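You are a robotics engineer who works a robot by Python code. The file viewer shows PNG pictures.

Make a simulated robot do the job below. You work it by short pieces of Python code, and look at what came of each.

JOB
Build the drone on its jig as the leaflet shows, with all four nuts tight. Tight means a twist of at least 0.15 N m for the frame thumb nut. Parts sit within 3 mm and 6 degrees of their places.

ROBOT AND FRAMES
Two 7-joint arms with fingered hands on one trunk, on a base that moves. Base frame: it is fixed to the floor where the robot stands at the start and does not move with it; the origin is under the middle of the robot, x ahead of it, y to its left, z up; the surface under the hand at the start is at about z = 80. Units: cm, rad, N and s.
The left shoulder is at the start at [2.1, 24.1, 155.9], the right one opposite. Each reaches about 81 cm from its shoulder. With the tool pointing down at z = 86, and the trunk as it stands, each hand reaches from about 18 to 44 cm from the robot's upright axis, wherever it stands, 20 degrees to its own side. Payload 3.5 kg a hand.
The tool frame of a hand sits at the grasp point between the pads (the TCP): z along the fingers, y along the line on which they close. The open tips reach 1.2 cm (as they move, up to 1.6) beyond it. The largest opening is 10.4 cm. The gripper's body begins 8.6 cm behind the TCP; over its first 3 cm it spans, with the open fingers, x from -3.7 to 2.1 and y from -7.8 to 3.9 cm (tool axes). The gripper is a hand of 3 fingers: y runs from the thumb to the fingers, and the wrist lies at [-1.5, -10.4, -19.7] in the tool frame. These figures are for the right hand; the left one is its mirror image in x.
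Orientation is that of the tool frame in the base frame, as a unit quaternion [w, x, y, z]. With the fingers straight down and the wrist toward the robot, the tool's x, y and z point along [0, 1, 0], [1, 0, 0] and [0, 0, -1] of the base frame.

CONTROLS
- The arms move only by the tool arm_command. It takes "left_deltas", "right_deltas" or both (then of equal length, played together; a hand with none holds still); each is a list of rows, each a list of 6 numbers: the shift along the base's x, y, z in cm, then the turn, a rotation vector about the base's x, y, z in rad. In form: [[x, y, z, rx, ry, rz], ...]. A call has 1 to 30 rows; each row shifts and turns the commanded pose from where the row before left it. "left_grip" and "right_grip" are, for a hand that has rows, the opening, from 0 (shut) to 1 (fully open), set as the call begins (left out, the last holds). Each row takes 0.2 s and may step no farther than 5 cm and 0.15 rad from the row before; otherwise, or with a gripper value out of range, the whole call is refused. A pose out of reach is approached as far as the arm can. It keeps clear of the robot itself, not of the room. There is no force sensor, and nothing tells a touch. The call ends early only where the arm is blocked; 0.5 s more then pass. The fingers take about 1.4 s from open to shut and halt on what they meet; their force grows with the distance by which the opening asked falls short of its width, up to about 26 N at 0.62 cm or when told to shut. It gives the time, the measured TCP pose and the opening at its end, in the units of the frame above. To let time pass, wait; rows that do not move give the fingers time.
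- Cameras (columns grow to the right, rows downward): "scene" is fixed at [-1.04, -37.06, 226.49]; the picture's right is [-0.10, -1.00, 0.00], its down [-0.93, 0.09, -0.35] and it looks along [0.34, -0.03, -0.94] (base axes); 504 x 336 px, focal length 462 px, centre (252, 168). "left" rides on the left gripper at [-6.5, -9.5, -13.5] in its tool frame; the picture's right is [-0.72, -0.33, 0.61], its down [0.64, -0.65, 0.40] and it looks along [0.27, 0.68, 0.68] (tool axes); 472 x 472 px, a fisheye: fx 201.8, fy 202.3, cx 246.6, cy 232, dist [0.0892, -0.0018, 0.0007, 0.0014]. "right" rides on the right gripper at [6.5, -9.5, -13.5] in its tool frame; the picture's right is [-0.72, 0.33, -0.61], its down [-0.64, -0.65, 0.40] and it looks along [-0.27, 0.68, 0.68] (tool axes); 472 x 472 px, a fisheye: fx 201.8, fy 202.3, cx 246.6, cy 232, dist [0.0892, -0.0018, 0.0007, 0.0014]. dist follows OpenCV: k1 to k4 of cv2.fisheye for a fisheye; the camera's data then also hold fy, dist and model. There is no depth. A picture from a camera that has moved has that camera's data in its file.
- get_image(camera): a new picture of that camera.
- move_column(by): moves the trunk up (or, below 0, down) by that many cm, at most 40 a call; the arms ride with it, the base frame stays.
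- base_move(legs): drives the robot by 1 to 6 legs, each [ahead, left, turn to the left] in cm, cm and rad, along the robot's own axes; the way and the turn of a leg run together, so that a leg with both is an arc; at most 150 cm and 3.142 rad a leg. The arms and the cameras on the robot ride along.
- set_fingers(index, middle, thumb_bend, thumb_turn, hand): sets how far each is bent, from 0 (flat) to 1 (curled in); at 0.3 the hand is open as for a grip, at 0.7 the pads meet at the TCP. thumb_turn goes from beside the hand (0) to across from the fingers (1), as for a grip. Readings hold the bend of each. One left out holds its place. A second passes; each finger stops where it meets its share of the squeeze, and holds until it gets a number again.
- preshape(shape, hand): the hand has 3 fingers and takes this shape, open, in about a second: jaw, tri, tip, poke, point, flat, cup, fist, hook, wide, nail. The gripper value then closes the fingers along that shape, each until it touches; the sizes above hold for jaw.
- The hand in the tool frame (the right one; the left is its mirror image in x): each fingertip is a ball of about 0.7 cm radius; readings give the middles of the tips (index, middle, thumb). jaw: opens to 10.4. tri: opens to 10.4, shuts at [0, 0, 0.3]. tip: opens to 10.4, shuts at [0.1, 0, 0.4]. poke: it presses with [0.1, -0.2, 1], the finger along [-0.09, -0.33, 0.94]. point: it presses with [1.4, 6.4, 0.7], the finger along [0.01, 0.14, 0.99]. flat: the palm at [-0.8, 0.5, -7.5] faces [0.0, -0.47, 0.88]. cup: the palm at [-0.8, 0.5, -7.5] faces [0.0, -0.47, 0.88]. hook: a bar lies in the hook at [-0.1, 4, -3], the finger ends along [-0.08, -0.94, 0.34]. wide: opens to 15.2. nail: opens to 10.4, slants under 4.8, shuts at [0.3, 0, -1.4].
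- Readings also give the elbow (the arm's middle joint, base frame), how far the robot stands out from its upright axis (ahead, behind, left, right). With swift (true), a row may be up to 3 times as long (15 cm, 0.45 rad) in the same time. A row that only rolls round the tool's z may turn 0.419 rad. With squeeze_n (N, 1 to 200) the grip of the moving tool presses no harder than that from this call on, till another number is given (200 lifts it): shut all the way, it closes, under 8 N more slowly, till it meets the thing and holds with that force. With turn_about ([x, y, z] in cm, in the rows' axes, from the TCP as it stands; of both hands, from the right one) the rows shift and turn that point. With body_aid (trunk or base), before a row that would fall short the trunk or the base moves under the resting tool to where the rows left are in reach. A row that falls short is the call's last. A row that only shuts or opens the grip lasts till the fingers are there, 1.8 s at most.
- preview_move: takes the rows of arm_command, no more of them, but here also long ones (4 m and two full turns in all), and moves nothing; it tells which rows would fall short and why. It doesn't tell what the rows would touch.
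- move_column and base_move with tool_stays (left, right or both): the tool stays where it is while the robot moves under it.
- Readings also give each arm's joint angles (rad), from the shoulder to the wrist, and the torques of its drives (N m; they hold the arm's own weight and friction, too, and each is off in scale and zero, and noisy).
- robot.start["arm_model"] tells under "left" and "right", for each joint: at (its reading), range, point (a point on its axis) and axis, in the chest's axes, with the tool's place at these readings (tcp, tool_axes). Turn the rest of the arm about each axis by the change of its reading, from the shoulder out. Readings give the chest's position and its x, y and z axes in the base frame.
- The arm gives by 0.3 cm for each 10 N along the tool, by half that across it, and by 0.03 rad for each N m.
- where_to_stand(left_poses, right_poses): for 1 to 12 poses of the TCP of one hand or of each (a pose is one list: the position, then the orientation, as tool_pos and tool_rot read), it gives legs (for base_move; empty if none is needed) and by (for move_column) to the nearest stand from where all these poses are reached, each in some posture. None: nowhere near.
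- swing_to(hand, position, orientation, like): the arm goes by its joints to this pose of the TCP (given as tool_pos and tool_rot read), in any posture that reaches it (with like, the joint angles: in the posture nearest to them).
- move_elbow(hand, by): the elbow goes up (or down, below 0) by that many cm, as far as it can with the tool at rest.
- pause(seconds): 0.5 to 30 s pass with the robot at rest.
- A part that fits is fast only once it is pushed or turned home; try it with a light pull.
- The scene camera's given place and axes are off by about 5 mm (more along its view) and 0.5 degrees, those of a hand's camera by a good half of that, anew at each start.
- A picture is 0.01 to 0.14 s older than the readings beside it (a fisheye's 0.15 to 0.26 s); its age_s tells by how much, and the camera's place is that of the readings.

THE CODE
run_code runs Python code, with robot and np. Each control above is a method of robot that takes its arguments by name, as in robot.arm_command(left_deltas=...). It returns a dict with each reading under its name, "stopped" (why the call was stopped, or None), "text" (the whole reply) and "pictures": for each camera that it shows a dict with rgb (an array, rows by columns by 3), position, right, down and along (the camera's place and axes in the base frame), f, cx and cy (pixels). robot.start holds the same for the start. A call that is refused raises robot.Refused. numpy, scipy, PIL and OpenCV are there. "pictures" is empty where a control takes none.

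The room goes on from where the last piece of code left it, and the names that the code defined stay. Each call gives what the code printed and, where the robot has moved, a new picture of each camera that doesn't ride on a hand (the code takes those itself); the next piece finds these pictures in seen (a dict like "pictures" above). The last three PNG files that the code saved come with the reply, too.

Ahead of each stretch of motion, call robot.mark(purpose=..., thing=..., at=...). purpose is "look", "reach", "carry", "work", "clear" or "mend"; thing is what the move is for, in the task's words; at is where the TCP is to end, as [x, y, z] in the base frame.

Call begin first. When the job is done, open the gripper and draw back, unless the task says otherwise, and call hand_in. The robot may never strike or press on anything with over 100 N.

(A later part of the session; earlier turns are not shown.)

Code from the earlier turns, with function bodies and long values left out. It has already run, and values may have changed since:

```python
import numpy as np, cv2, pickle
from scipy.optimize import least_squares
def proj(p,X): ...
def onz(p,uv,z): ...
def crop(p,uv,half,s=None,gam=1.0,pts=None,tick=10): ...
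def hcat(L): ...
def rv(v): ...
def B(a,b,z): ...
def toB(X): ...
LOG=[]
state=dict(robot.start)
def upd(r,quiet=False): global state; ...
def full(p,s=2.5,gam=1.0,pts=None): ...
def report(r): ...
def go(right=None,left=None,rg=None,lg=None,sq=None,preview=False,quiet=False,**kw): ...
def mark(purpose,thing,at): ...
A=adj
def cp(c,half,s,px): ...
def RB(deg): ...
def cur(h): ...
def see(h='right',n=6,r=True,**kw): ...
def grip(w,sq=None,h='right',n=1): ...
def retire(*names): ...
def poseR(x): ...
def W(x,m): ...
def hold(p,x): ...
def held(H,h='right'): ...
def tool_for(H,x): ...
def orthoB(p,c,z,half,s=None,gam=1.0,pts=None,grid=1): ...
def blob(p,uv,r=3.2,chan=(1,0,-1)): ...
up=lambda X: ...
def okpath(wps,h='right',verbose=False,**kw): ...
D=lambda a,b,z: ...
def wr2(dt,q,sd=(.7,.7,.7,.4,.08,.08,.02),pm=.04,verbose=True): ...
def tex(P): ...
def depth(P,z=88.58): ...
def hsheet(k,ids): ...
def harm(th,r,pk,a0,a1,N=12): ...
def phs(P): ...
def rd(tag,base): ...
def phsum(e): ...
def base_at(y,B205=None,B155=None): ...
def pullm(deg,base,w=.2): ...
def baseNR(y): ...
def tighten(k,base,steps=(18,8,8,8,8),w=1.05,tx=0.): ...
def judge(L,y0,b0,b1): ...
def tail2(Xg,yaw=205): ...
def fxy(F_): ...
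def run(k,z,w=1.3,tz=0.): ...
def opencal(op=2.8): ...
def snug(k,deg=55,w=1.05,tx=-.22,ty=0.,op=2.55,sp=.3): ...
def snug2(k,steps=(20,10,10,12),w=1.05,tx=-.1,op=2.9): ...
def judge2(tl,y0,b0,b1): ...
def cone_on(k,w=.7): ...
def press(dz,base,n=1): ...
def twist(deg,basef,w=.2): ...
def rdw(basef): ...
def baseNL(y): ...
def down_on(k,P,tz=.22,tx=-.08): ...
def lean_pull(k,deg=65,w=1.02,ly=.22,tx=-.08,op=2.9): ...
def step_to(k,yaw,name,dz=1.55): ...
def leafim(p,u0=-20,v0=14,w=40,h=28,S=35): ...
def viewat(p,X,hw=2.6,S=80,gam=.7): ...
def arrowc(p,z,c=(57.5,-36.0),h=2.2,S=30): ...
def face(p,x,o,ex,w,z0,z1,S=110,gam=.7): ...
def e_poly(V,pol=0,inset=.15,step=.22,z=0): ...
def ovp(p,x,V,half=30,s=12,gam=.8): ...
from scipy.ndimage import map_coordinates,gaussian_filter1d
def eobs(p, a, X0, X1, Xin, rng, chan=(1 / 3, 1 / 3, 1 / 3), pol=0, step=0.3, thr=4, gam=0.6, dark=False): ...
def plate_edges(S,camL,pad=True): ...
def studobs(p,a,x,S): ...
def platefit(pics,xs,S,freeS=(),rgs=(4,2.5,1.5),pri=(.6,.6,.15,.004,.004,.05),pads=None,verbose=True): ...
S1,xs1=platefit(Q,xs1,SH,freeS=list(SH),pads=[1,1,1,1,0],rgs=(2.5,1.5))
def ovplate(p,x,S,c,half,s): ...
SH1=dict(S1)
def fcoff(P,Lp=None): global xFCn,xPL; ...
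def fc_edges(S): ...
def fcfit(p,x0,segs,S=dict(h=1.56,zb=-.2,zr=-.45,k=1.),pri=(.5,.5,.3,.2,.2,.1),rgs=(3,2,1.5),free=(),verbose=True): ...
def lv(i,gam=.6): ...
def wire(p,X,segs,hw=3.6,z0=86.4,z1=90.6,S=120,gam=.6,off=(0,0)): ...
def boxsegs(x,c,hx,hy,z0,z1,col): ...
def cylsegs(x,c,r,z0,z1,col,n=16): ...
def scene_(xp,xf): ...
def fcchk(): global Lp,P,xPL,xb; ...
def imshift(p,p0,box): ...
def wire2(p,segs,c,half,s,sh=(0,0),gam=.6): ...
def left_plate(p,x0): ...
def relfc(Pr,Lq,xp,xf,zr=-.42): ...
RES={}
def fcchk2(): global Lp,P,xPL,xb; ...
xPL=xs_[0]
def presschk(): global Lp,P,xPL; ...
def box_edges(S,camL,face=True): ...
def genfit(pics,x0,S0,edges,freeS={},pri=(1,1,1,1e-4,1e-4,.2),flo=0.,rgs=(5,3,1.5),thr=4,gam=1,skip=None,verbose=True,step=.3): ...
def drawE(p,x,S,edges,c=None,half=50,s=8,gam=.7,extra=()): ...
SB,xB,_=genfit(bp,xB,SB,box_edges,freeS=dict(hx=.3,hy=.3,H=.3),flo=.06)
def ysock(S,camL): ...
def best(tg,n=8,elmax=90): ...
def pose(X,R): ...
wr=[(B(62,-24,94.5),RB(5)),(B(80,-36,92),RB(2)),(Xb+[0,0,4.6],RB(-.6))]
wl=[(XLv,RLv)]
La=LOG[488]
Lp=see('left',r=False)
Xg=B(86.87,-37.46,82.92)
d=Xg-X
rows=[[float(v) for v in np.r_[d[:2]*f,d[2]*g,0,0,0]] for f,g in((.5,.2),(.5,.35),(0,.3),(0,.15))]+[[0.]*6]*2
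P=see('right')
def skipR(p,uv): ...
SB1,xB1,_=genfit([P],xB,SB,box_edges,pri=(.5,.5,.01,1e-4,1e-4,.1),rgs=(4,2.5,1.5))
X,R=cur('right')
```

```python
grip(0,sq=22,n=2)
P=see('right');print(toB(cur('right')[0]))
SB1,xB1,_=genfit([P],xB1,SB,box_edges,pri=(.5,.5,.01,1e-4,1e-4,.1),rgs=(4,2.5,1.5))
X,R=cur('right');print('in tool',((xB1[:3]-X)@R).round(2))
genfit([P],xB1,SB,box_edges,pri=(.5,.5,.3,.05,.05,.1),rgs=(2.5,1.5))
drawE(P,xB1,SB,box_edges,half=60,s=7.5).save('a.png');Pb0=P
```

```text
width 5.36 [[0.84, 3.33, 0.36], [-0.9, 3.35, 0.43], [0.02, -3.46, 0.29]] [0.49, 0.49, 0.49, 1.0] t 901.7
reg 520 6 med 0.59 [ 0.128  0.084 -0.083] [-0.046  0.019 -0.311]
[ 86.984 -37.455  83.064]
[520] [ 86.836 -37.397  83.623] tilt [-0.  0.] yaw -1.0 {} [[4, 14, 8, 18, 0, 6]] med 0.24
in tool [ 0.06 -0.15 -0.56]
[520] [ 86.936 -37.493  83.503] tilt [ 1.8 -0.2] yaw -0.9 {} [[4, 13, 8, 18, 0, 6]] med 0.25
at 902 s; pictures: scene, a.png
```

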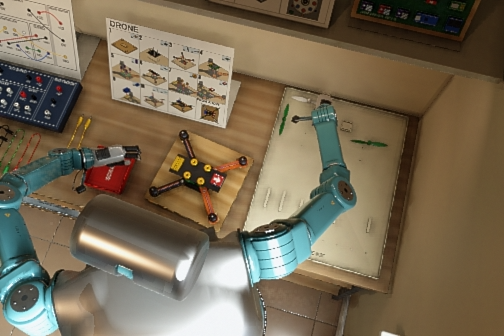

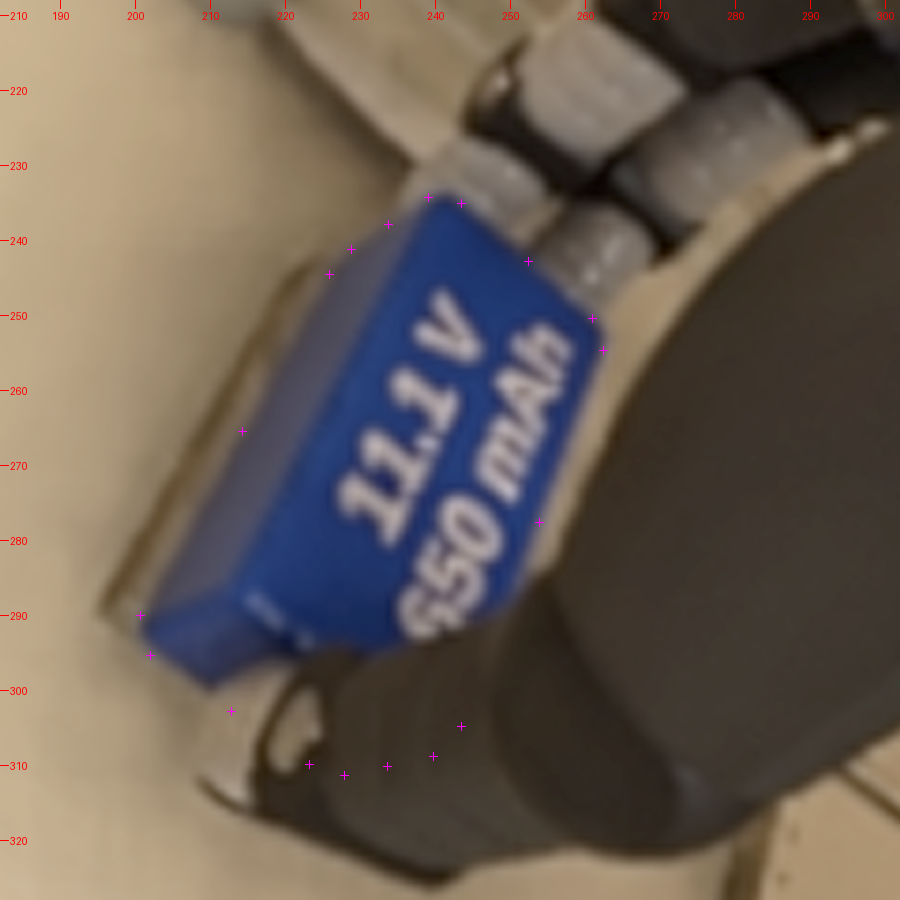

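```python
xB2=np.r_[X+R@np.array([-.01,-.07,-.47]),0,0,xB1[5]]
HB_=hold(P,xB2);retire('bat')
xSK=np.r_[W(xPL,[7.27,0,0]),0,0,xPL[5]-np.pi/2];xSK[2]=87.95
Xg,Rg=tool_for(HB_,xSK+up([0,0,2.3+.7+2.0]))
print(toB(Xg))
mark('carry','battery',Xg-[0,0,2.7])
wps=[(X+[0,0,1.5],R),(X+D(-.5,.3,5),R),(B(78,-30,92.5),RB(4)),(B(60,-3,95),RB(-5)),(Xg,Rg)]
if okpath(wps,blend=2.,v=3.4):
    go(right=wps,blend=2.,v=3.4,dwell=3)
    P=see('right',r=False);Lp=see('left',r=False)
    xh=held(HB_);print(toB(xh[:3]))
    SB1,xBh,_=genfit([P],xh,SB,box_edges,pri=(.5,.5,.01,1e-4,1e-4,.1),rgs=(4,2.5,1.5))
    X,R=cur('right');print('in tool',((xBh[:3]-X)@R).round(2))
    full(P,s=2,gam=.7).save('a.png');a=A(Lp);crop(a,proj(a,xSK[:3]+[0,0,1.5]),50,s=9,gam=.7).save('b.png')
```

```text
[56.568  2.651 92.48 ]
right B [56.33  2.46 92.52] rot/down [ 0.1 -0.2 -8.7] w 5.13 elbow [ 43.1 -24.  104.6] q [0.585, 0.012, -0.935, 1.651, -0.244, -1.923, 1.433]
t 906.2 chest [ 16.6 -13.7 130.2] [8.36, -19.46, 0.132]
[56.264  2.524 92.996]
[521] [56.26   2.578 92.997] tilt [ 0.1 -0. ] yaw -8.8 {} [[4, 14, 8, 18, 0, 6]] med 0.47
in tool [ 0.04 -0.08 -0.47]
at 906 s; pictures: scene, a.png, b.png
```

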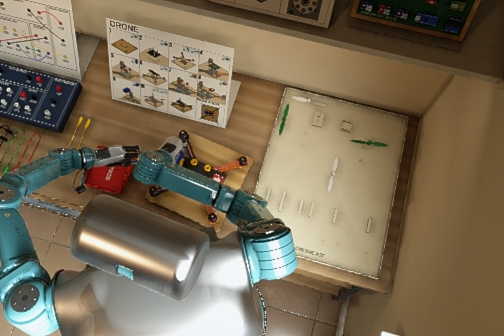

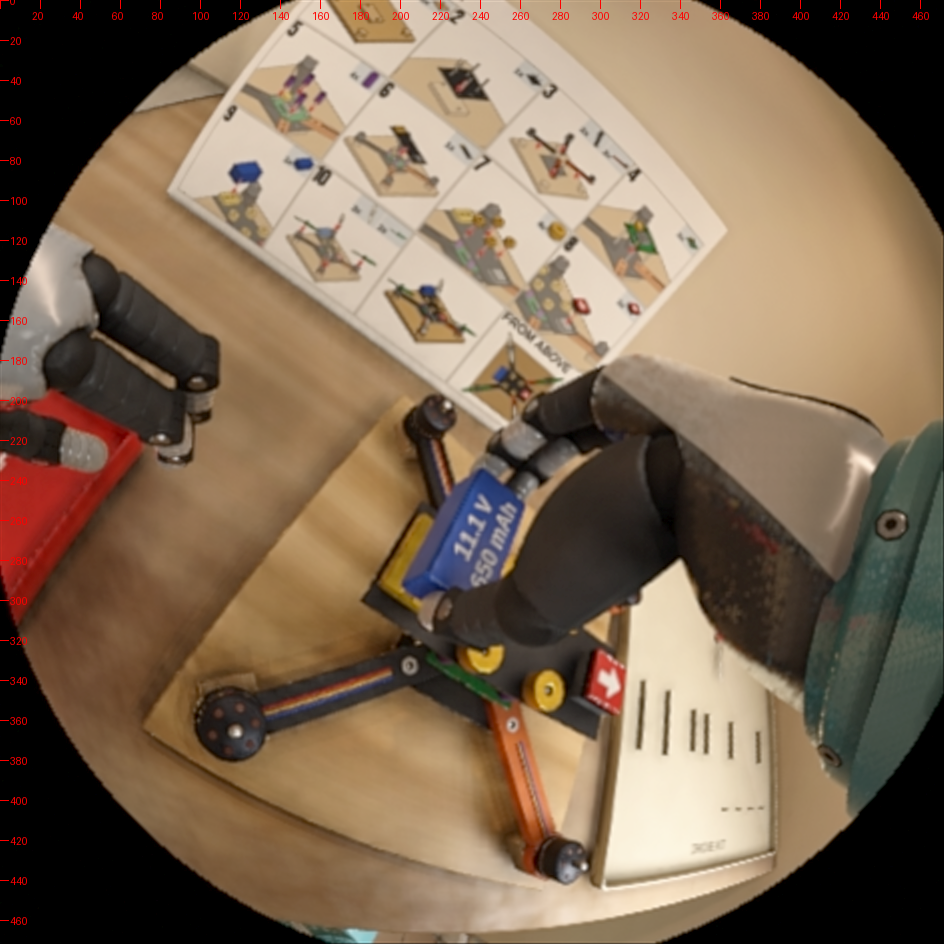

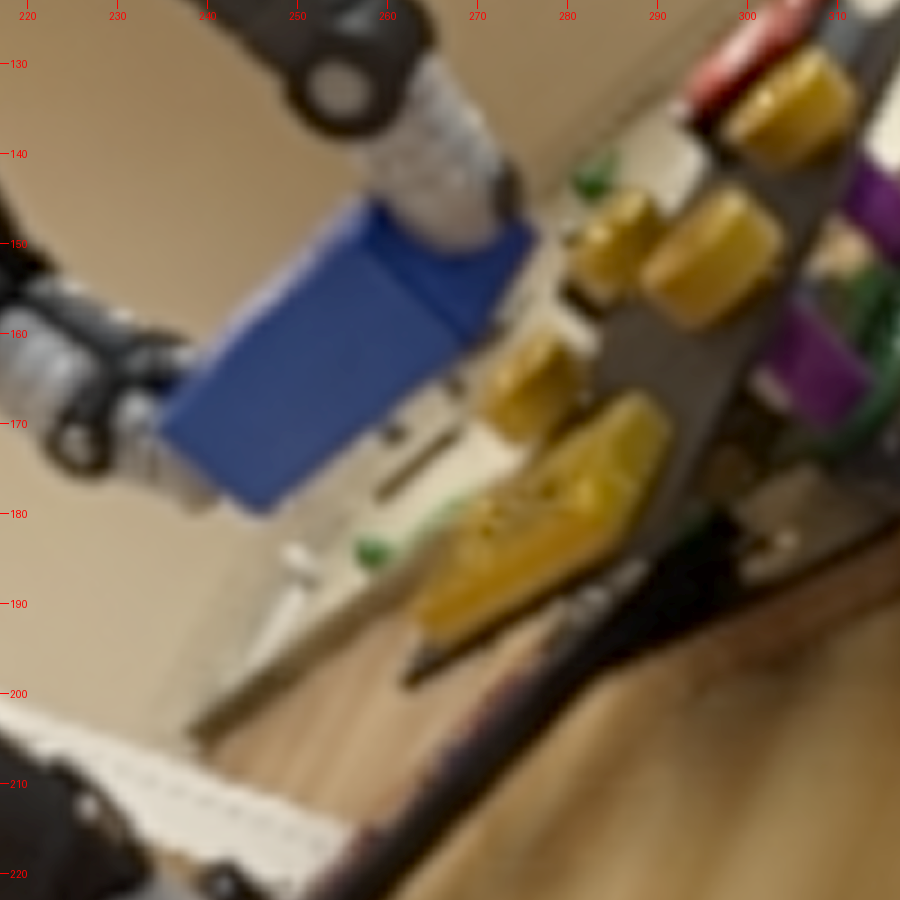

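```python
def bundle(pics,xs0,S0,edgesf,freeS,pris,rgs=(4,2.5,1.5),ptsf=None,verbose=True,gam=1,step=.3):
    # edgesf(S,i,camL): edges in plate coordinates for picture i
    AA=[A(p) for p in pics];cam=[(a['position']-x[:3])@poseR(x) for a,x in zip(AA,xs0)];nS=len(freeS)
    def un(v):
        S=dict(S0)
        for k,n in enumerate(freeS):S[n]=S0[n]+v[k]*freeS[n]
        return S,[xs0[i]+v[nS+6*i:nS+6*i+6]*np.array(pris[i]) for i in range(len(pics))]
    v=np.zeros(nS+6*len(pics))
    for rg in rgs:
        S,xs=un(v);O=[[eobs(p,a,W(x,e[0]),W(x,e[1]),W(x,e[2]),rg,e[4],e[3],thr=3.5,gam=gam,step=step) for e in edgesf(S,i,c)] for i,(p,a,x,c) in enumerate(zip(pics,AA,xs,cam))]
        PO=[ptsf(S,i,p,a,x) if ptsf else [] for i,(p,a,x) in enumerate(zip(pics,AA,xs))]
        def parts(v):
            S,xs=un(v);out=[]
            for i,(a,x,c,Oi,Pi) in enumerate(zip(AA,xs,cam,O,PO)):
                out.append([((proj(a,W(x,np.array(e[0])+o[:,:1]*(np.array(e[1])-np.array(e[0]))))-o[:,1:3])*o[:,3:]).sum(1)/.4 if len(o) else np.zeros(0) for e,o in zip(edgesf(S,i,c),Oi)]+[(proj(a,W(x,f(S)))-u)/.2 for f,u in Pi])
            return out
        def res(v):
            r=np.concatenate([q for o in parts(v) for q in o]);c=max(1,rg/1.5);return np.r_[v,np.sign(r)*c*np.sqrt(np.log1p((r/c)**2))]
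        s=least_squares(res,v);v=s.x
    S,xs=un(v)
    if verbose:
        sd=np.sqrt(np.diag(np.linalg.inv(s.jac.T@s.jac)))
        print({k:(round(float(S[k]),3),round(float(sd[j]*freeS[k]),3)) for j,k in enumerate(freeS)})
        for p,x,o in zip(pics,xs,parts(v)):print(p['i'],toB(x[:3]).round(2),'tilt',np.degrees(toB(x[3:5])).round(2),'yaw %.1f'%np.degrees(x[5]),'res',[(len(q),round(float(np.median(q)*.4),1)) if len(q) else 0 for q in o])
    return S,xs
def tE(E,R,t):return [(R@np.array(e[0],float)+t,R@np.array(e[1],float)+t,R@np.array(e[2],float)+t,e[3],e[4]) for e in E]
def sockE(S,cam):
    t=np.array([S['kx'],S['ky'],S['kz']]);return tE(ysock(dict(hx=S['khx'],hy=S['khy'],H=S['kz']),cam-t),np.eye(3),t)
def studP(S,i,p,a,x):
    return [((lambda S,i=i,j=j:np.array([2.4*i,2.4*j,S['zs']])),u) for (i,j),u in studobs(p,a,x,S)] if p['cam']=='right' else []
def slotP(S,i,p,a,x):
    o=studP(S,i,p,a,x)
    if p['cam']=='right' and p['i']<510:
        for sy in(-1,1):
            f=lambda S,sy=sy:np.array([S['kx'],S['ky']+sy*S['sl'],S['kz']-.03]);u=proj(a,W(x,f(S)));u2=blob(p,u,r=2.2,chan=(-1,-1,0))
            if np.linalg.norm(u2-u)<2.5:o.append((f,u2))
    return o
SK=dict(SH1,kx=7.27,ky=0.,kz=.8,khx=1.2,khy=2.2,sl=.78)
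def E1_(S,i,cam):
    p=cp[i]
    if p['cam']=='right':return plate_edges(S,cam,False)+(sockE(S,cam) if p['i']>490 else [])
    hx,hy,th=S['hx'],S['hy'],S['th']
    return [((-8.3,hy,-th),(-5,hy,-th),(-6,hy,0),-1,(1,0,0)),((hx,-3,-th),(hx,1,-th),(hx,0,0),-1,(1,0,0))]+sockE(S,cam)
cp=[LOG[492],LOG[504],LOG[506],LOG[471],LOG[518]]
xs_=[RES[492][0],RES[504][0],RES[504][0]+up(D(.08,.04,.12)),xs1[1],xPL]
prR=(.3,.3,.15,.003,.003,.03);prL=(.4,.4,.3,.004,.004,.01)
SK1,xs_=bundle(cp,xs_,SK,E1_,dict(kx=.1,ky=.02,kz=.1,khx=.2,khy=.2,sl=.1),[prR]*4+[prL],ptsf=slotP)
def drawB(p,x,S,ef,i,c,half,s,extra=(),gam=.7):
    a=A(p);cam=(a['position']-x[:3])@poseR(x);pts=[proj(a,W(x,np.array(e[0])+t*(np.array(e[1])-np.array(e[0])))) for e in ef(S,i,cam) for t in(0,.5,1)]+[proj(a,W(x,q)) for q in extra]
    return crop(a,proj(a,W(x,c)),half,s=s,gam=gam,pts=pts)
ex=[(SK1['kx'],SK1['ky']+s*SK1['sl'],SK1['kz']) for s in(-1,1)]
hcat([drawB(cp[i],xs_[i],SK1,E1_,i,(7.2,0,.5),36,9,ex) for i in(0,3,4)]).save('a.png')
```

```text
{'kx': (7.25, 0.013), 'ky': (-0.079, 0.012), 'kz': (0.979, 0.03), 'khx': (1.088, 0.01), 'khy': (1.989, 0.013), 'sl': (0.828, 0.016)}
492 [55.2  -4.59 87.23] tilt [0.29 0.06] yaw 80.8 res [(5, -0.3), (9, 0.0), (8, -0.1), (11, 0.2), (2, 0.6), (4, -0.1), (2, -0.1), (12, 0.1), (6, 0.2), (12, 0.1), (6, -0.0), (1, 1.9), 0, (2, 0.1), (2, 0.5), (2, -0.3), (2, 0.7), (2, -2.9), (2, -1.8)]
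504 [55.25 -4.69 87.1 ] tilt [ 0.25 -0.06] yaw 80.8 res [(7, 0.4), (9, 0.0), (8, 0.1), (11, 0.2), (2, -0.4), (2, -0.0), (2, -0.2), (12, -0.1), (6, 0.1), (12, -0.1), (6, -0.2), (1, 1.5), 0, (2, -0.3), (2, 0.7), (2, -0.6), (2, 0.5), (2, -2.8)]
506 [55.32 -4.66 87.24] tilt [ 0.24 -0.05] yaw 80.8 res [(3, 0.2), (9, 0.0), (8, 0.0), (11, 0.1), 0, (3, -0.0), (2, -0.1), (12, -0.0), (6, 0.1), (12, -0.0), (6, -0.2), 0, (1, 1.9), (2, -0.2), (2, 0.7), (2, -0.3), (2, 0.5), (2, -2.4), (2, -1.8)]
471 [55.3  -4.5  87.14] tilt [-0.12  0.27] yaw 80.5 res [(8, 0.1), (11, -0.0), (8, 0.1), 0, (4, -0.0), (4, -0.1), 0, (2, 0.4), (2, -0.6), (2, -0.4), (2, 2.1)]
518 [55.44 -4.72 87.1 ] tilt [0.13 0.  ] yaw 81.1 res [(12, -0.0), (14, -0.1), (12, 0.0), (6, -0.1), (12, 0.1), (6, 0.1), 0, (2, 1.4)]
at 906 s; pictures: a.png
```

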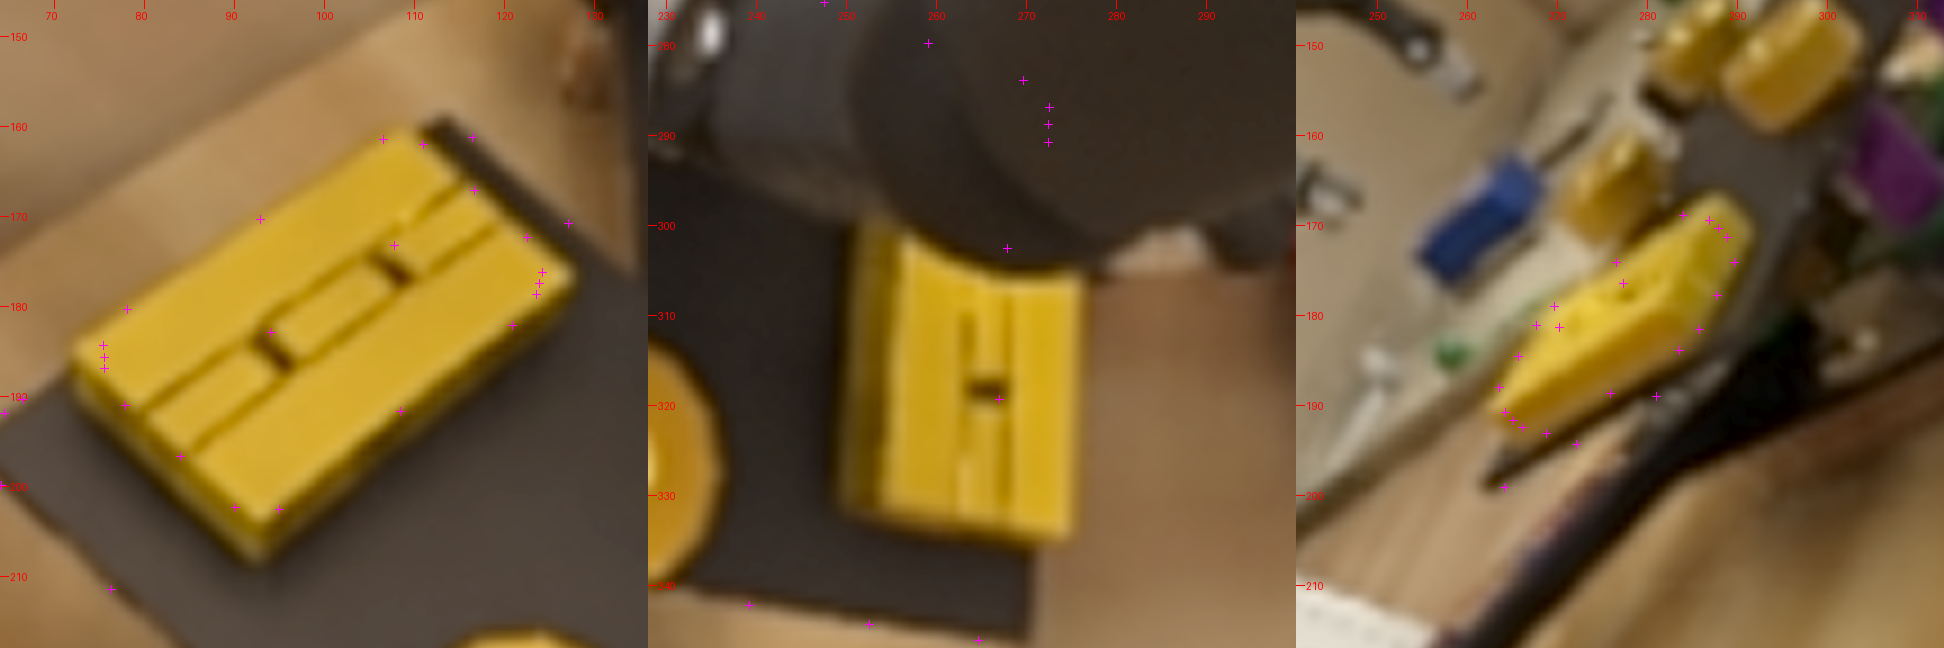

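```python
def sockTop(S,sides=(0,1,2,3)):
    kx,ky,kz,hx,hy=[S[k] for k in('kx','ky','kz','khx','khy')];c=(kx,ky,kz);ch=(.5,.5,-1)
    E=[((kx+hx,ky-hy+.3,kz),(kx+hx,ky+hy-.3,kz),c,1,ch),((kx-hx,ky-hy+.3,kz),(kx-hx,ky+hy-.3,kz),c,1,ch),((kx-hx+.3,ky+hy,kz),(kx+hx-.3,ky+hy,kz),c,1,ch),((kx-hx+.3,ky-hy,kz),(kx+hx-.3,ky-hy,kz),c,1,ch)]
    return [E[i] for i in sides]
def sockLeft(S):
    kx,ky,kz,hx,hy=[S[k] for k in('kx','ky','kz','khx','khy')];ch=(.5,.5,-1)
    return [((kx+hx,ky-hy+.3,0),(kx+hx,ky+hy-.3,0),(kx+hx,ky,1),1,ch),((kx+hx-.3,ky+hy,0),(kx-hx+.3,ky+hy,0),(kx,ky+hy,1),1,ch),
            ((kx-hx,ky+hy,.2),(kx-hx,ky+hy,.6),(kx,ky+hy,.4),1,ch),((kx+hx,ky-hy,.2),(kx+hx,ky-hy,.6),(kx+hx,ky,.4),1,ch)]+sockTop(S,(1,3))
def E1_(S,i,cam):
    p=cp[i]
    if p['cam']=='right':return plate_edges(S,cam,False)+(sockTop(S) if p['i']>490 else [])
    hx,hy,th=S['hx'],S['hy'],S['th']
    return [((-8.3,hy,-th),(-5,hy,-th),(-6,hy,0),-1,(1,0,0)),((hx,-3,-th),(hx,1,-th),(hx,0,0),-1,(1,0,0))]+sockLeft(S)
SK=dict(SH1,kx=7.25,ky=0.,kz=.8,khx=1.22,khy=2.15,sl=.78)
SK1,xs_=bundle(cp,xs_,SK,E1_,dict(kx=.1,ky=.03,kz=.1,khx=.2,khy=.2,sl=.1),[prR]*4+[prL],ptsf=slotP,rgs=(2,1.5,1.2))
ex=[(SK1['kx'],SK1['ky']+s*SK1['sl'],SK1['kz']) for s in(-1,1)]
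hcat([drawB(cp[i],xs_[i],SK1,E1_,i,(7.2,0,.5),36,9,ex) for i in(0,3,4)]).save('a.png')
```

```text
{'kx': (7.127, 0.015), 'ky': (0.017, 0.014), 'kz': (0.821, 0.023), 'khx': (1.305, 0.005), 'khy': (2.224, 0.007), 'sl': (0.788, 0.011)}
492 [55.2  -4.58 87.23] tilt [0.27 0.04] yaw 80.9 res [(3, -0.3), (9, 0.1), (8, -0.0), (11, 0.1), (2, 0.6), (4, -0.0), (2, -0.0), (13, 0.0), (13, -0.0), (7, 0.1), (7, -0.0), (2, -0.0), (2, 0.5), (2, -0.4), (2, 0.7), (2, -0.7), (2, -0.1)]
504 [55.24 -4.69 87.1 ] tilt [ 0.22 -0.13] yaw 80.8 res [(7, 0.4), (9, 0.1), (8, 0.1), (11, 0.0), (1, -0.4), (2, -0.1), (2, -0.0), (13, 0.0), (13, -0.0), (7, 0.0), (7, -0.0), (2, -0.3), (2, 0.9), (2, -0.6), (2, 0.7), (2, -1.4), (2, -0.6)]
506 [55.32 -4.66 87.24] tilt [ 0.21 -0.08] yaw 80.8 res [(2, 0.1), (9, 0.1), (8, 0.0), (11, 0.1), 0, (3, -0.0), (2, -0.0), (13, 0.0), (13, -0.0), (7, 0.0), (7, -0.0), (2, -0.1), (2, 0.7), (2, -0.2), (2, 0.6), (2, -0.2), (2, -0.0)]
471 [55.3  -4.5  87.16] tilt [-0.08  0.31] yaw 80.5 res [(8, 0.1), (11, -0.1), (8, 0.0), 0, (4, -0.0), (3, -0.1), 0, (2, 0.5), (2, -0.6), (2, -0.3), (2, -1.2)]
518 [55.42 -4.54 87.19] tilt [0.27 0.02] yaw 80.5 res [(12, 0.0), (14, 0.1), (13, 0.1), (7, -0.1), (2, 0.0), (2, -0.7), (13, 0.1), (7, -0.0)]
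at 906 s; pictures: a.png
```

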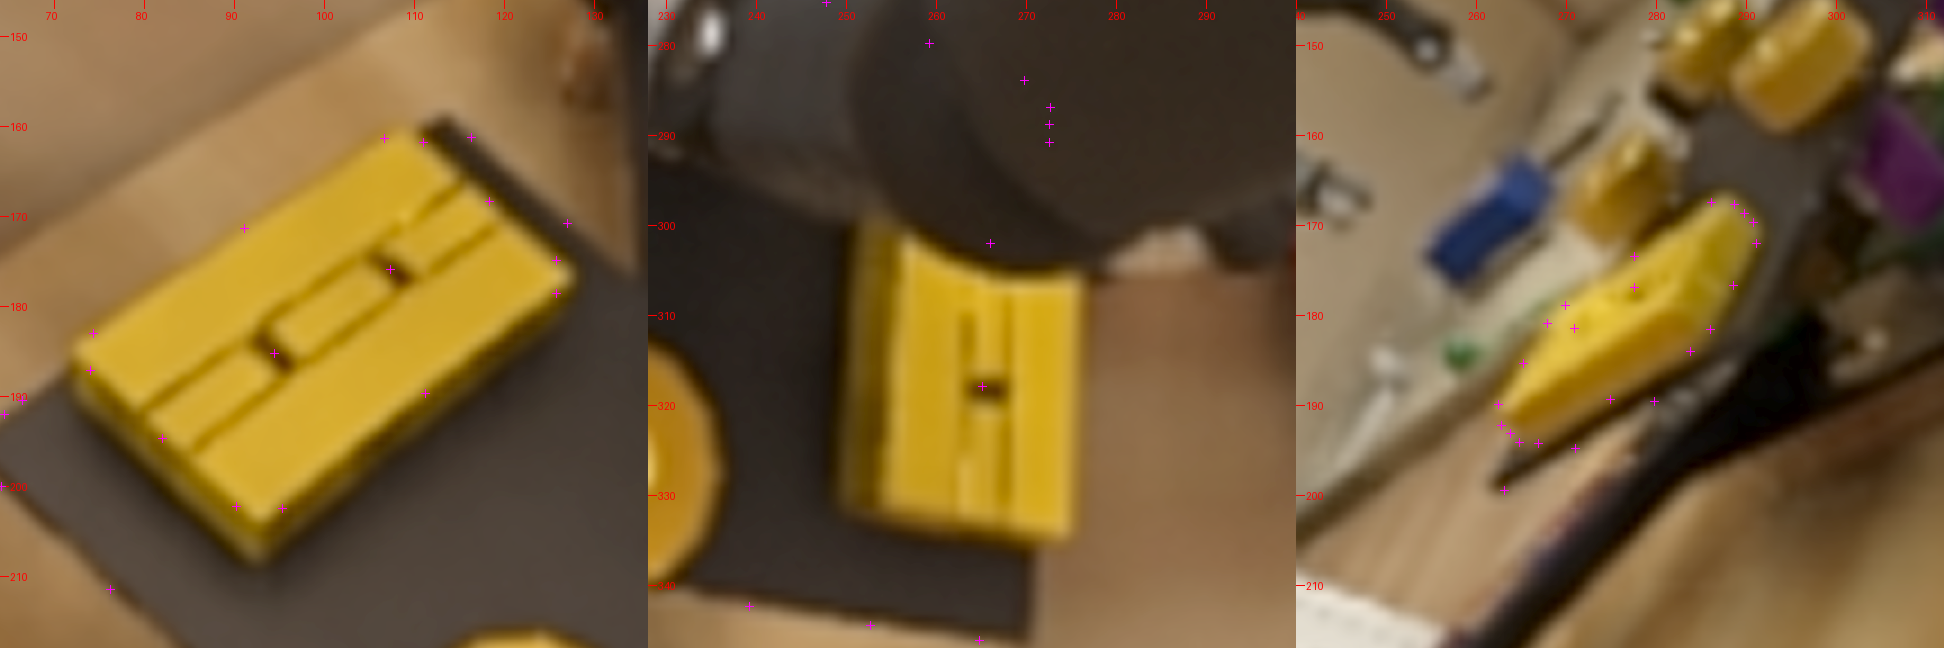

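```python
SK2=dict(SK1,kx=7.14,ky=0.,kz=.81)
def batR(S):return rv([S['brx'],S['bry'],0])@rv([0,0,-np.pi/2+S['brz']])
def batT(S):return np.array([S['kx']+S['bx'],S['by'],S['kz']+S['bz']+S['bH']/2])
def batE(S,cam,right):
    R=batR(S);t=batT(S)+R@[0,0,S['bH']/2];E=box_edges(dict(hx=S['bhx'],hy=S['bhy'],H=S['bH']),(cam-t)@R)
    # order: near end, right side, far end, left side, two uprights
    def cut(e,t0,t1):p0,p1=np.array(e[0],float),np.array(e[1],float);return (p0+t0*(p1-p0),p0+t1*(p1-p0))+e[2:]
    E=[cut(E[0],.65,1),cut(E[1],.4,1),E[2],E[3],E[5]] if right else [E[0],cut(E[1],.25,.9),E[3],cut(E[4],0,.4),E[5]]
    return tE(E,R,t)
def E2_(S,i,cam):
    hx,hy,th=S['hx'],S['hy'],S['th'];kx,khx,khy=S['kx'],S['khx'],S['khy'];ch=(.5,.5,-1)
    if cp[i]['cam']=='right':
        return [((-8.3,hy,-th),(-5.3,hy,-th),(-6,hy,0),-1,(1,0,0)),((8.4,hy,-th),(6.2,hy,-th),(7,hy,0),-1,(1,0,0)),((hx,3,-th),(hx,-1.5,-th),(hx,0,0),-1,(1,0,0)),((-hx,3,0),(-hx,2.2,0),(0,2.5,0),-1,(1,0,0)),
                ((kx+khx,-1.2,0),(kx+khx,khy-.3,0),(kx+khx,0,1),1,ch),((kx+khx-.3,khy,0),(kx+.2,khy,0),(kx,khy,1),1,ch)]+batE(S,cam,True)
    return [((-8.3,hy,-th),(-5,hy,-th),(-6,hy,0),-1,(1,0,0)),((hx,-3,-th),(hx,1,-th),(hx,0,0),-1,(1,0,0))]+sockLeft(S)[:4]+(sockLeft(S)[4:] if S['bz']>1.6 else [])*(1 if E2_.top else 0)+batE(S,cam,False)
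E2_.top=False
def batfit(P,Lp,S,xr,xl,rgs=(4,2.5,1.5),size=False):
    global cp
    cp=[P,Lp];fs=dict(bx=.5,by=.5,bz=.5,brx=.02,bry=.02,brz=.04)
    if size:fs.update(bhx=.05,bhy=.05,bH=.05)
    S1,xs=bundle(cp,[xr,xl],S,E2_,fs,[prR,prL],ptsf=studP,rgs=rgs)
    tip=batT(S1)+batR(S1)@[0,0,-S1['bH']/2-.6]-[S1['kx'],0,S1['kz']]
    print('blade tips: far %.2f left %.2f up %.2f; tilt about a %.1f, b %.1f, yaw %.1f'%(-tip[1],tip[0],tip[2],-np.degrees(S1['bry']),np.degrees(S1['brx']),np.degrees(S1['brz'])))
    ex=[batT(S1)+batR(S1)@[s*.79,0,-S1['bH']/2-.6] for s in(-1,1)]
    hcat([drawB(cp[i],xs[i],S1,E2_,i,(7.14,0,S1['bz']/2+1.2),(58,38)[i],(7.5,11.4)[i],ex if i else ()) for i in(0,1)]).save('a.png')
    return S1,xs
rel=(xBh[:3]-xPL[:3])@poseR(xPL)
SBt=dict(SK2,bhx=SB['hx'],bhy=SB['hy'],bH=SB['H'],bx=rel[0]-7.14,by=rel[1],bz=rel[2]-.81-SB['H'],brx=0,bry=0,brz=0)
SBt,(xr_,xl_)=batfit(P,Lp,SBt,xPL,xs_[-1],size=True)
```

```text
{'bx': (0.084, 0.029), 'by': (0.239, 0.032), 'bz': (2.711, 0.032), 'brx': (-0.008, 0.007), 'bry': (0.003, 0.01), 'brz': (0.014, 0.006), 'bhx': (2.878, 0.022), 'bhy': (1.421, 0.013), 'bH': (2.258, 0.027)}
521 [55.33 -4.56 87.21] tilt [0.28 0.07] yaw 80.9 res [(11, 0.0), (8, 0.0), (16, -0.1), (3, -0.0), (11, 0.7), (3, -0.3), (3, -0.1), (11, -0.0), (8, -0.0), (18, 0.1), (6, -0.3)]
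522 [55.47 -4.66 87.15] tilt [0.23 0.08] yaw 80.4 res [(12, -0.0), (14, 0.1), (13, 0.0), (7, -0.1), (2, 0.1), (2, -0.4), (8, -0.1), (12, -0.0), (18, -0.0), 0, (6, 0.0)]
blade tips: far -0.23 left 0.08 up 2.11; tilt about a -0.2, b -0.4, yaw 0.8
at 906 s; pictures: a.png
```

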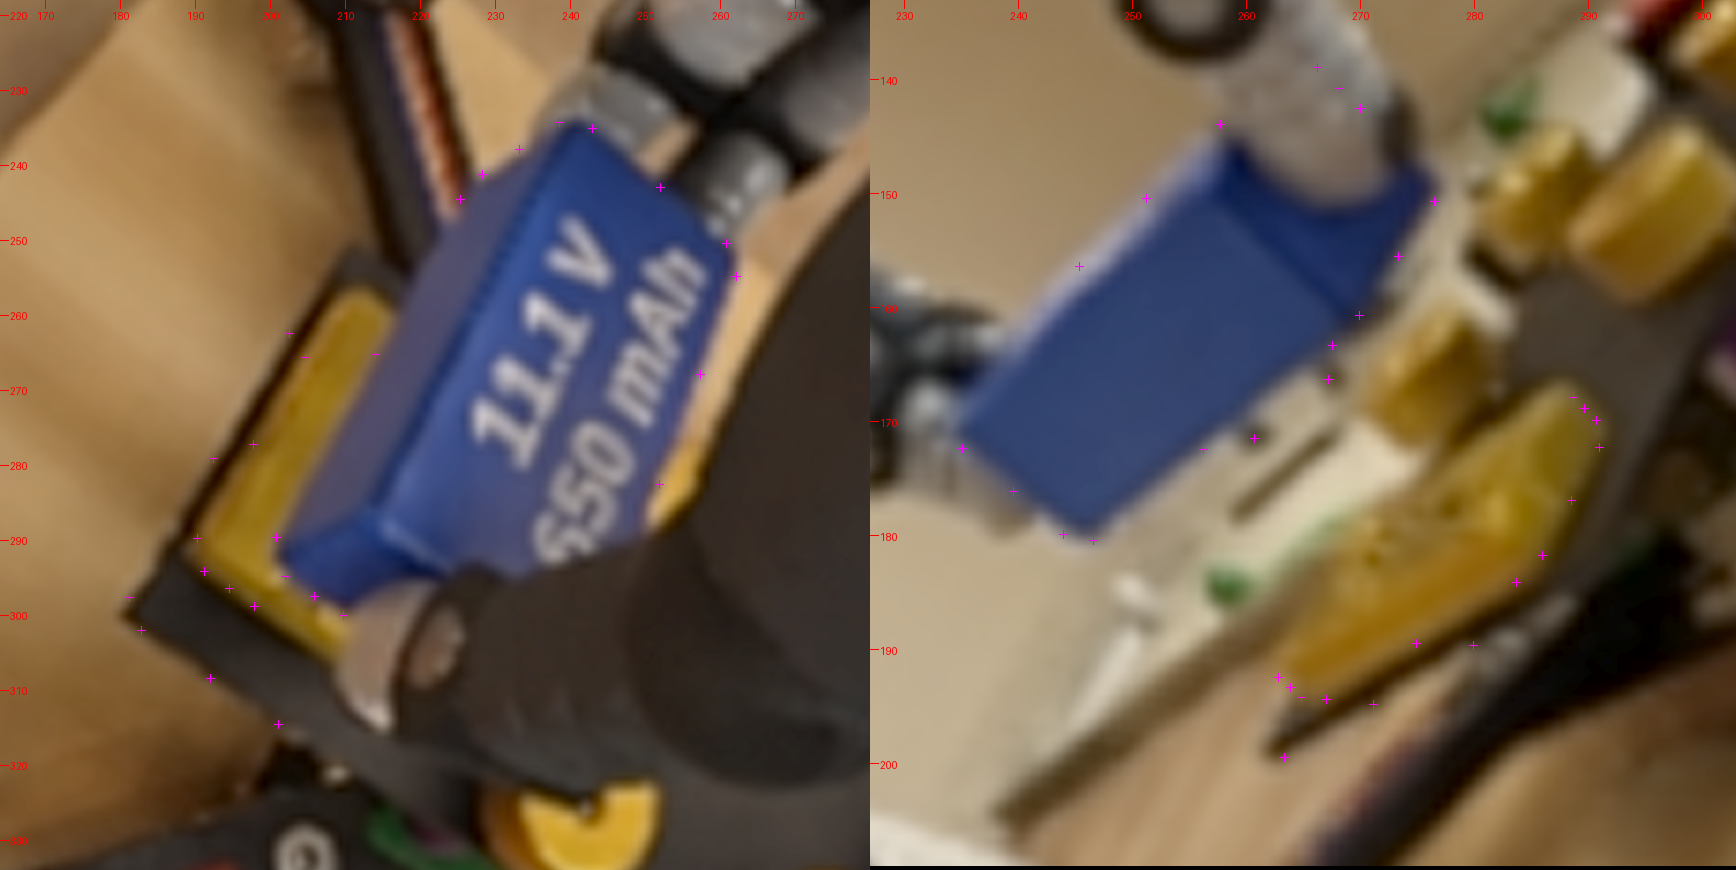

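```python
def Dp(far,left,z):return poseR(xPL)@np.array([left,-far,z])
def glide(d,rot=(0,0,0),prof=((.6,.3),(.4,.4),(0,.22),(0,.08)),dwell=3,about=None,**kw):
    rows=[[float(v) for v in np.r_[d[:2]*f,d[2]*g,np.array(rot)*f]] for f,g in prof]+[[0.]*6]*dwell
    if about is not None:kw['turn_about']=[float(v) for v in about]
    report(upd(robot.arm_command(right_deltas=rows,**kw)))
glide(Dp(.23,-.08,-1.75),rot=(0,0,np.radians(-.6)))
P=see('right',r=False);Lp=see('left',r=False)
SBt.update(bx=0,by=0,bz=.95,brz=0)
SBt,(xr_,xl_)=batfit(P,Lp,SBt,xr_,xl_)
```

```text
{'bx': (0.029, 0.02), 'by': (-0.03, 0.028), 'bz': (0.9, 0.026), 'brx': (-0.01, 0.007), 'bry': (-0.005, 0.009), 'brz': (-0.016, 0.006)}
523 [55.33 -4.52 87.17] tilt [0.3  0.07] yaw 80.8 res [(11, 0.0), (7, 0.1), (15, -0.2), 0, (11, 0.8), (1, 0.3), (3, -0.2), (11, 0.3), (8, 0.0), (18, 0.2), (6, -0.0), (2, 0.6)]
524 [55.46 -4.66 87.15] tilt [0.25 0.1 ] yaw 80.5 res [(12, -0.0), (14, 0.0), (13, 0.0), (7, -0.1), (2, -0.1), (2, -0.2), (7, 0.4), (12, 0.0), (18, -0.0), 0, (6, 0.1)]
blade tips: far 0.05 left 0.04 up 0.30; tilt about a 0.3, b -0.6, yaw -0.9
at 908 s; pictures: scene, a.png
```

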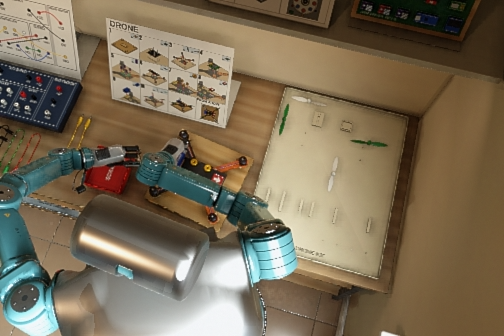

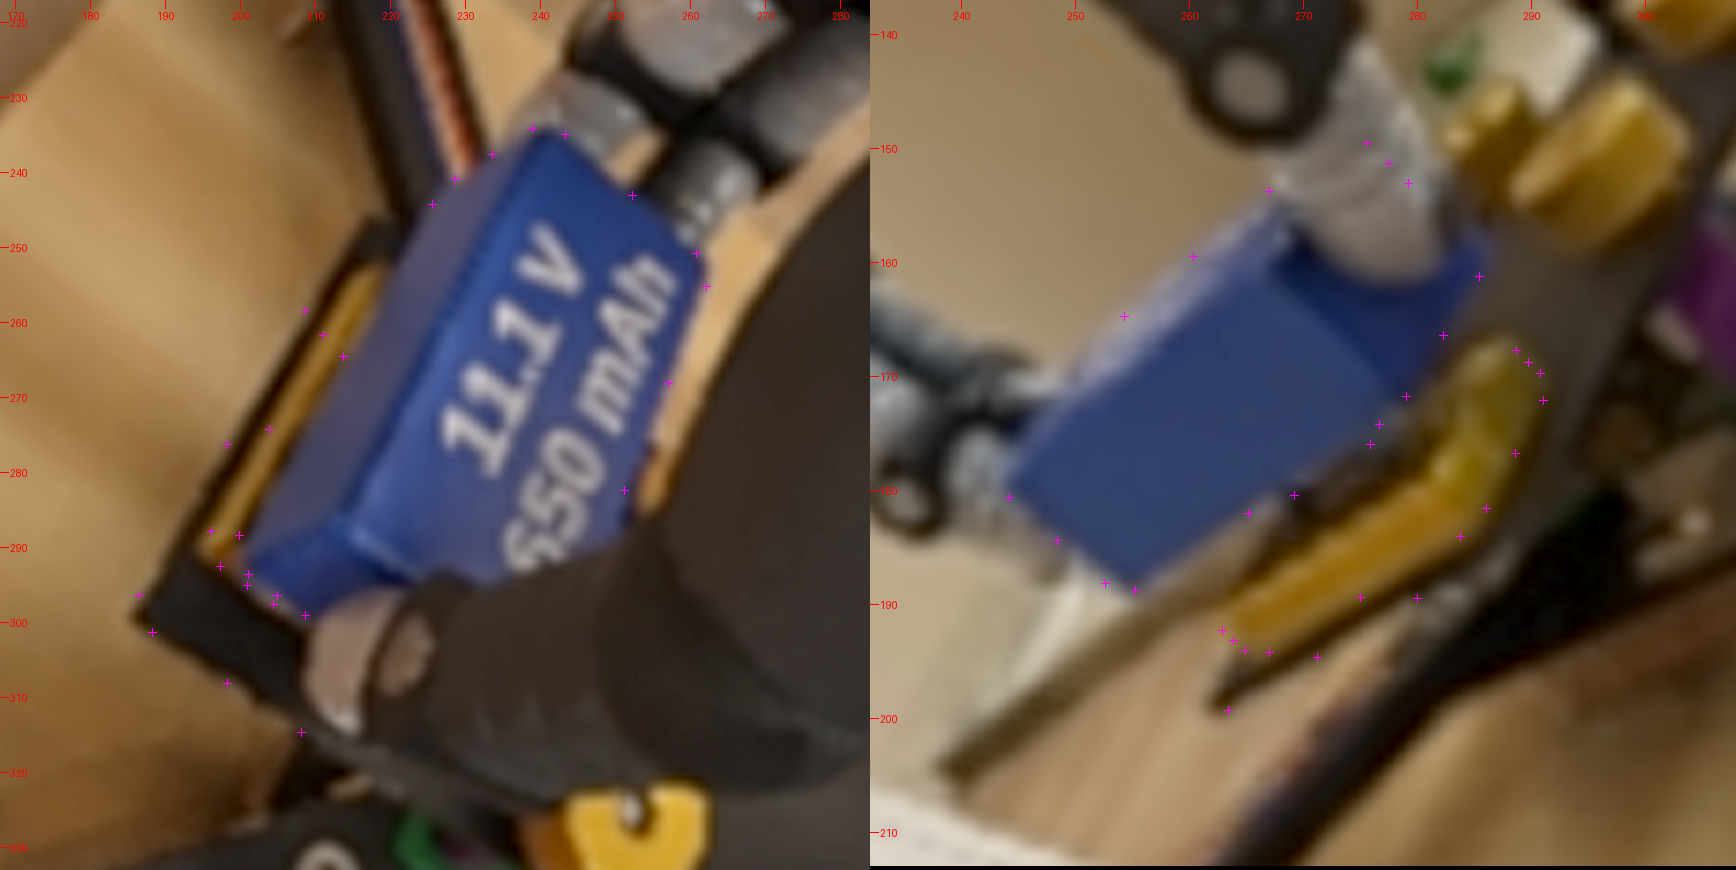

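```python
tb=np.array(state['right_joint torques']);mark('work','battery',cur('right')[0]-[0,0,1.])
glide(Dp(-.04,-.04,-.75),prof=((1,.27),(0,.3),(0,.28),(0,.15)))
def batchk(bz):
    global P,Lp,SBt,xr_,xl_
    P=see('right',r=False);Lp=see('left',r=False);SBt['bz']=bz
    SBt,(xr_,xl_)=batfit(P,Lp,SBt,xr_,xl_,rgs=(3,2,1.5))
    wr2(np.array(state['right_joint torques'])-tb,state['right_joint angles']);print(state['right_fingertips'],toB(cur('right')[0]))
batchk(.3)
```

```text
{'bx': (0.045, 0.019), 'by': (0.159, 0.027), 'bz': (0.638, 0.025), 'brx': (-0.018, 0.007), 'bry': (-0.004, 0.009), 'brz': (0.006, 0.005)}
525 [55.3  -4.64 87.15] tilt [0.33 0.05] yaw 80.5 res [(11, 0.0), (7, 0.0), (16, -0.2), 0, (11, 1.0), 0, (3, 0.1), (11, 0.0), (8, 0.1), (18, 0.1), (6, -0.2), (2, 0.3)]
526 [55.52 -4.66 87.16] tilt [0.2  0.17] yaw 80.4 res [(12, 0.0), (14, 0.0), (13, 0.1), (7, -0.4), (2, 0.0), (2, -0.5), (8, 0.1), (12, 0.0), (16, -0.0), 0, (6, 0.0)]
blade tips: far -0.13 left 0.05 up 0.04; tilt about a 0.2, b -1.0, yaw 0.3
F [-2.5 -1.7 -8.2] M [ 0.001 -0.006 -0.018] sdMz 0.038 res [-1.19 -0.08 -0.14  0.24 -0.03  0.01  0.  ]
[[0.93, 3.31, 0.42], [-0.9, 3.4, 0.45], [0.02, -3.46, 0.29]] [56.49   2.352 90.298]
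at 909 s; pictures: scene, a.png
```

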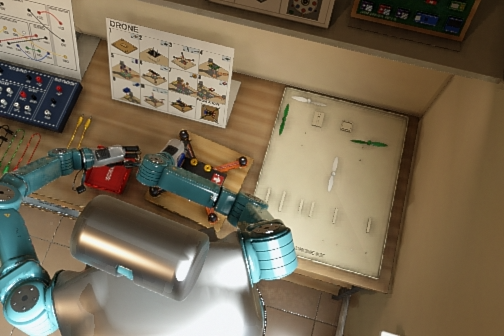

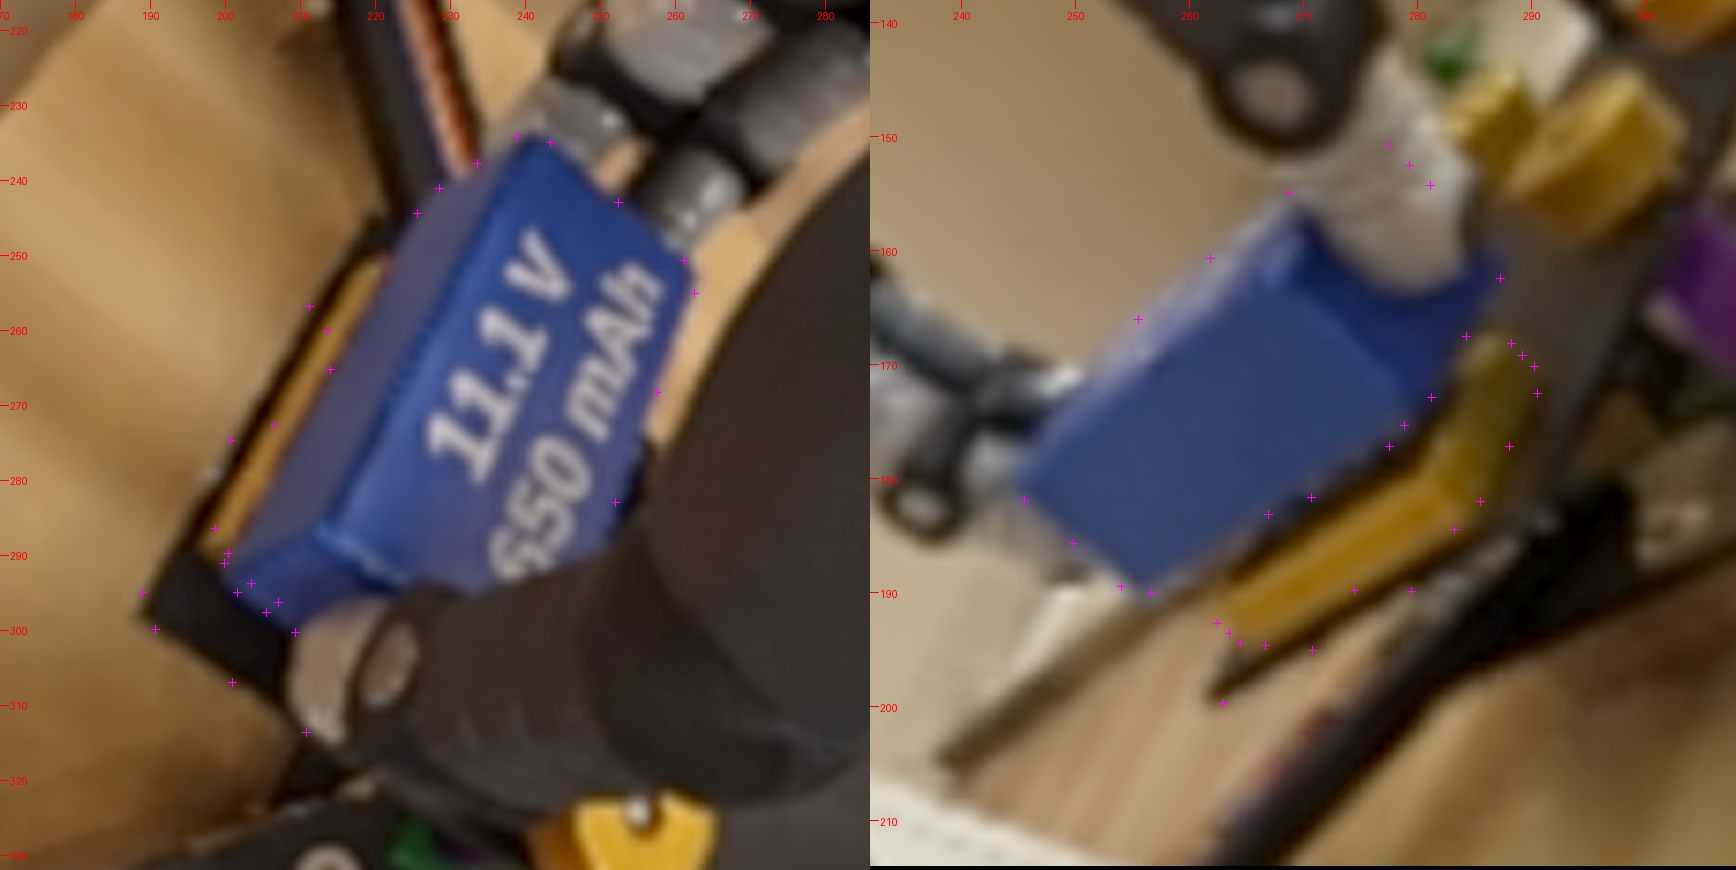

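```python
glide(Dp(.06,-.02,-.5),prof=((1,.3),(0,.35),(0,.35)))
batchk(.45)
```

```text
{'bx': (0.015, 0.018), 'by': (0.096, 0.027), 'bz': (0.362, 0.026), 'brx': (-0.011, 0.008), 'bry': (0.015, 0.011), 'brz': (0.012, 0.006)}
527 [55.33 -4.58 87.29] tilt [0.25 0.12] yaw 80.5 res [(10, 0.0), (7, 0.0), (16, -0.1), (3, 0.8), (11, 1.1), (1, 0.0), (3, 0.1), (11, -0.0), (8, 0.0), (17, -0.0), (6, 0.1), (2, 0.7)]
528 [55.53 -4.71 87.18] tilt [0.16 0.19] yaw 79.9 res [(12, 0.0), (14, 0.1), (13, -0.0), (7, -0.1), 0, (2, -0.8), (8, -0.1), (12, 0.1), (18, 1.4), 0, (6, -0.1)]
blade tips: far -0.08 left -0.01 up -0.24; tilt about a -0.9, b -0.6, yaw 0.7
F [ -1.7  -1.2 -13.4] M [ 0.005 -0.01  -0.053] sdMz 0.038 res [-1.95  0.99 -0.47  0.78 -0.04  0.02  0.  ]
[[0.93, 3.31, 0.42], [-0.96, 3.32, 0.34], [-0.11, -3.58, 0.33]] [56.607  2.443 90.092]
at 911 s; pictures: scene, a.png
```

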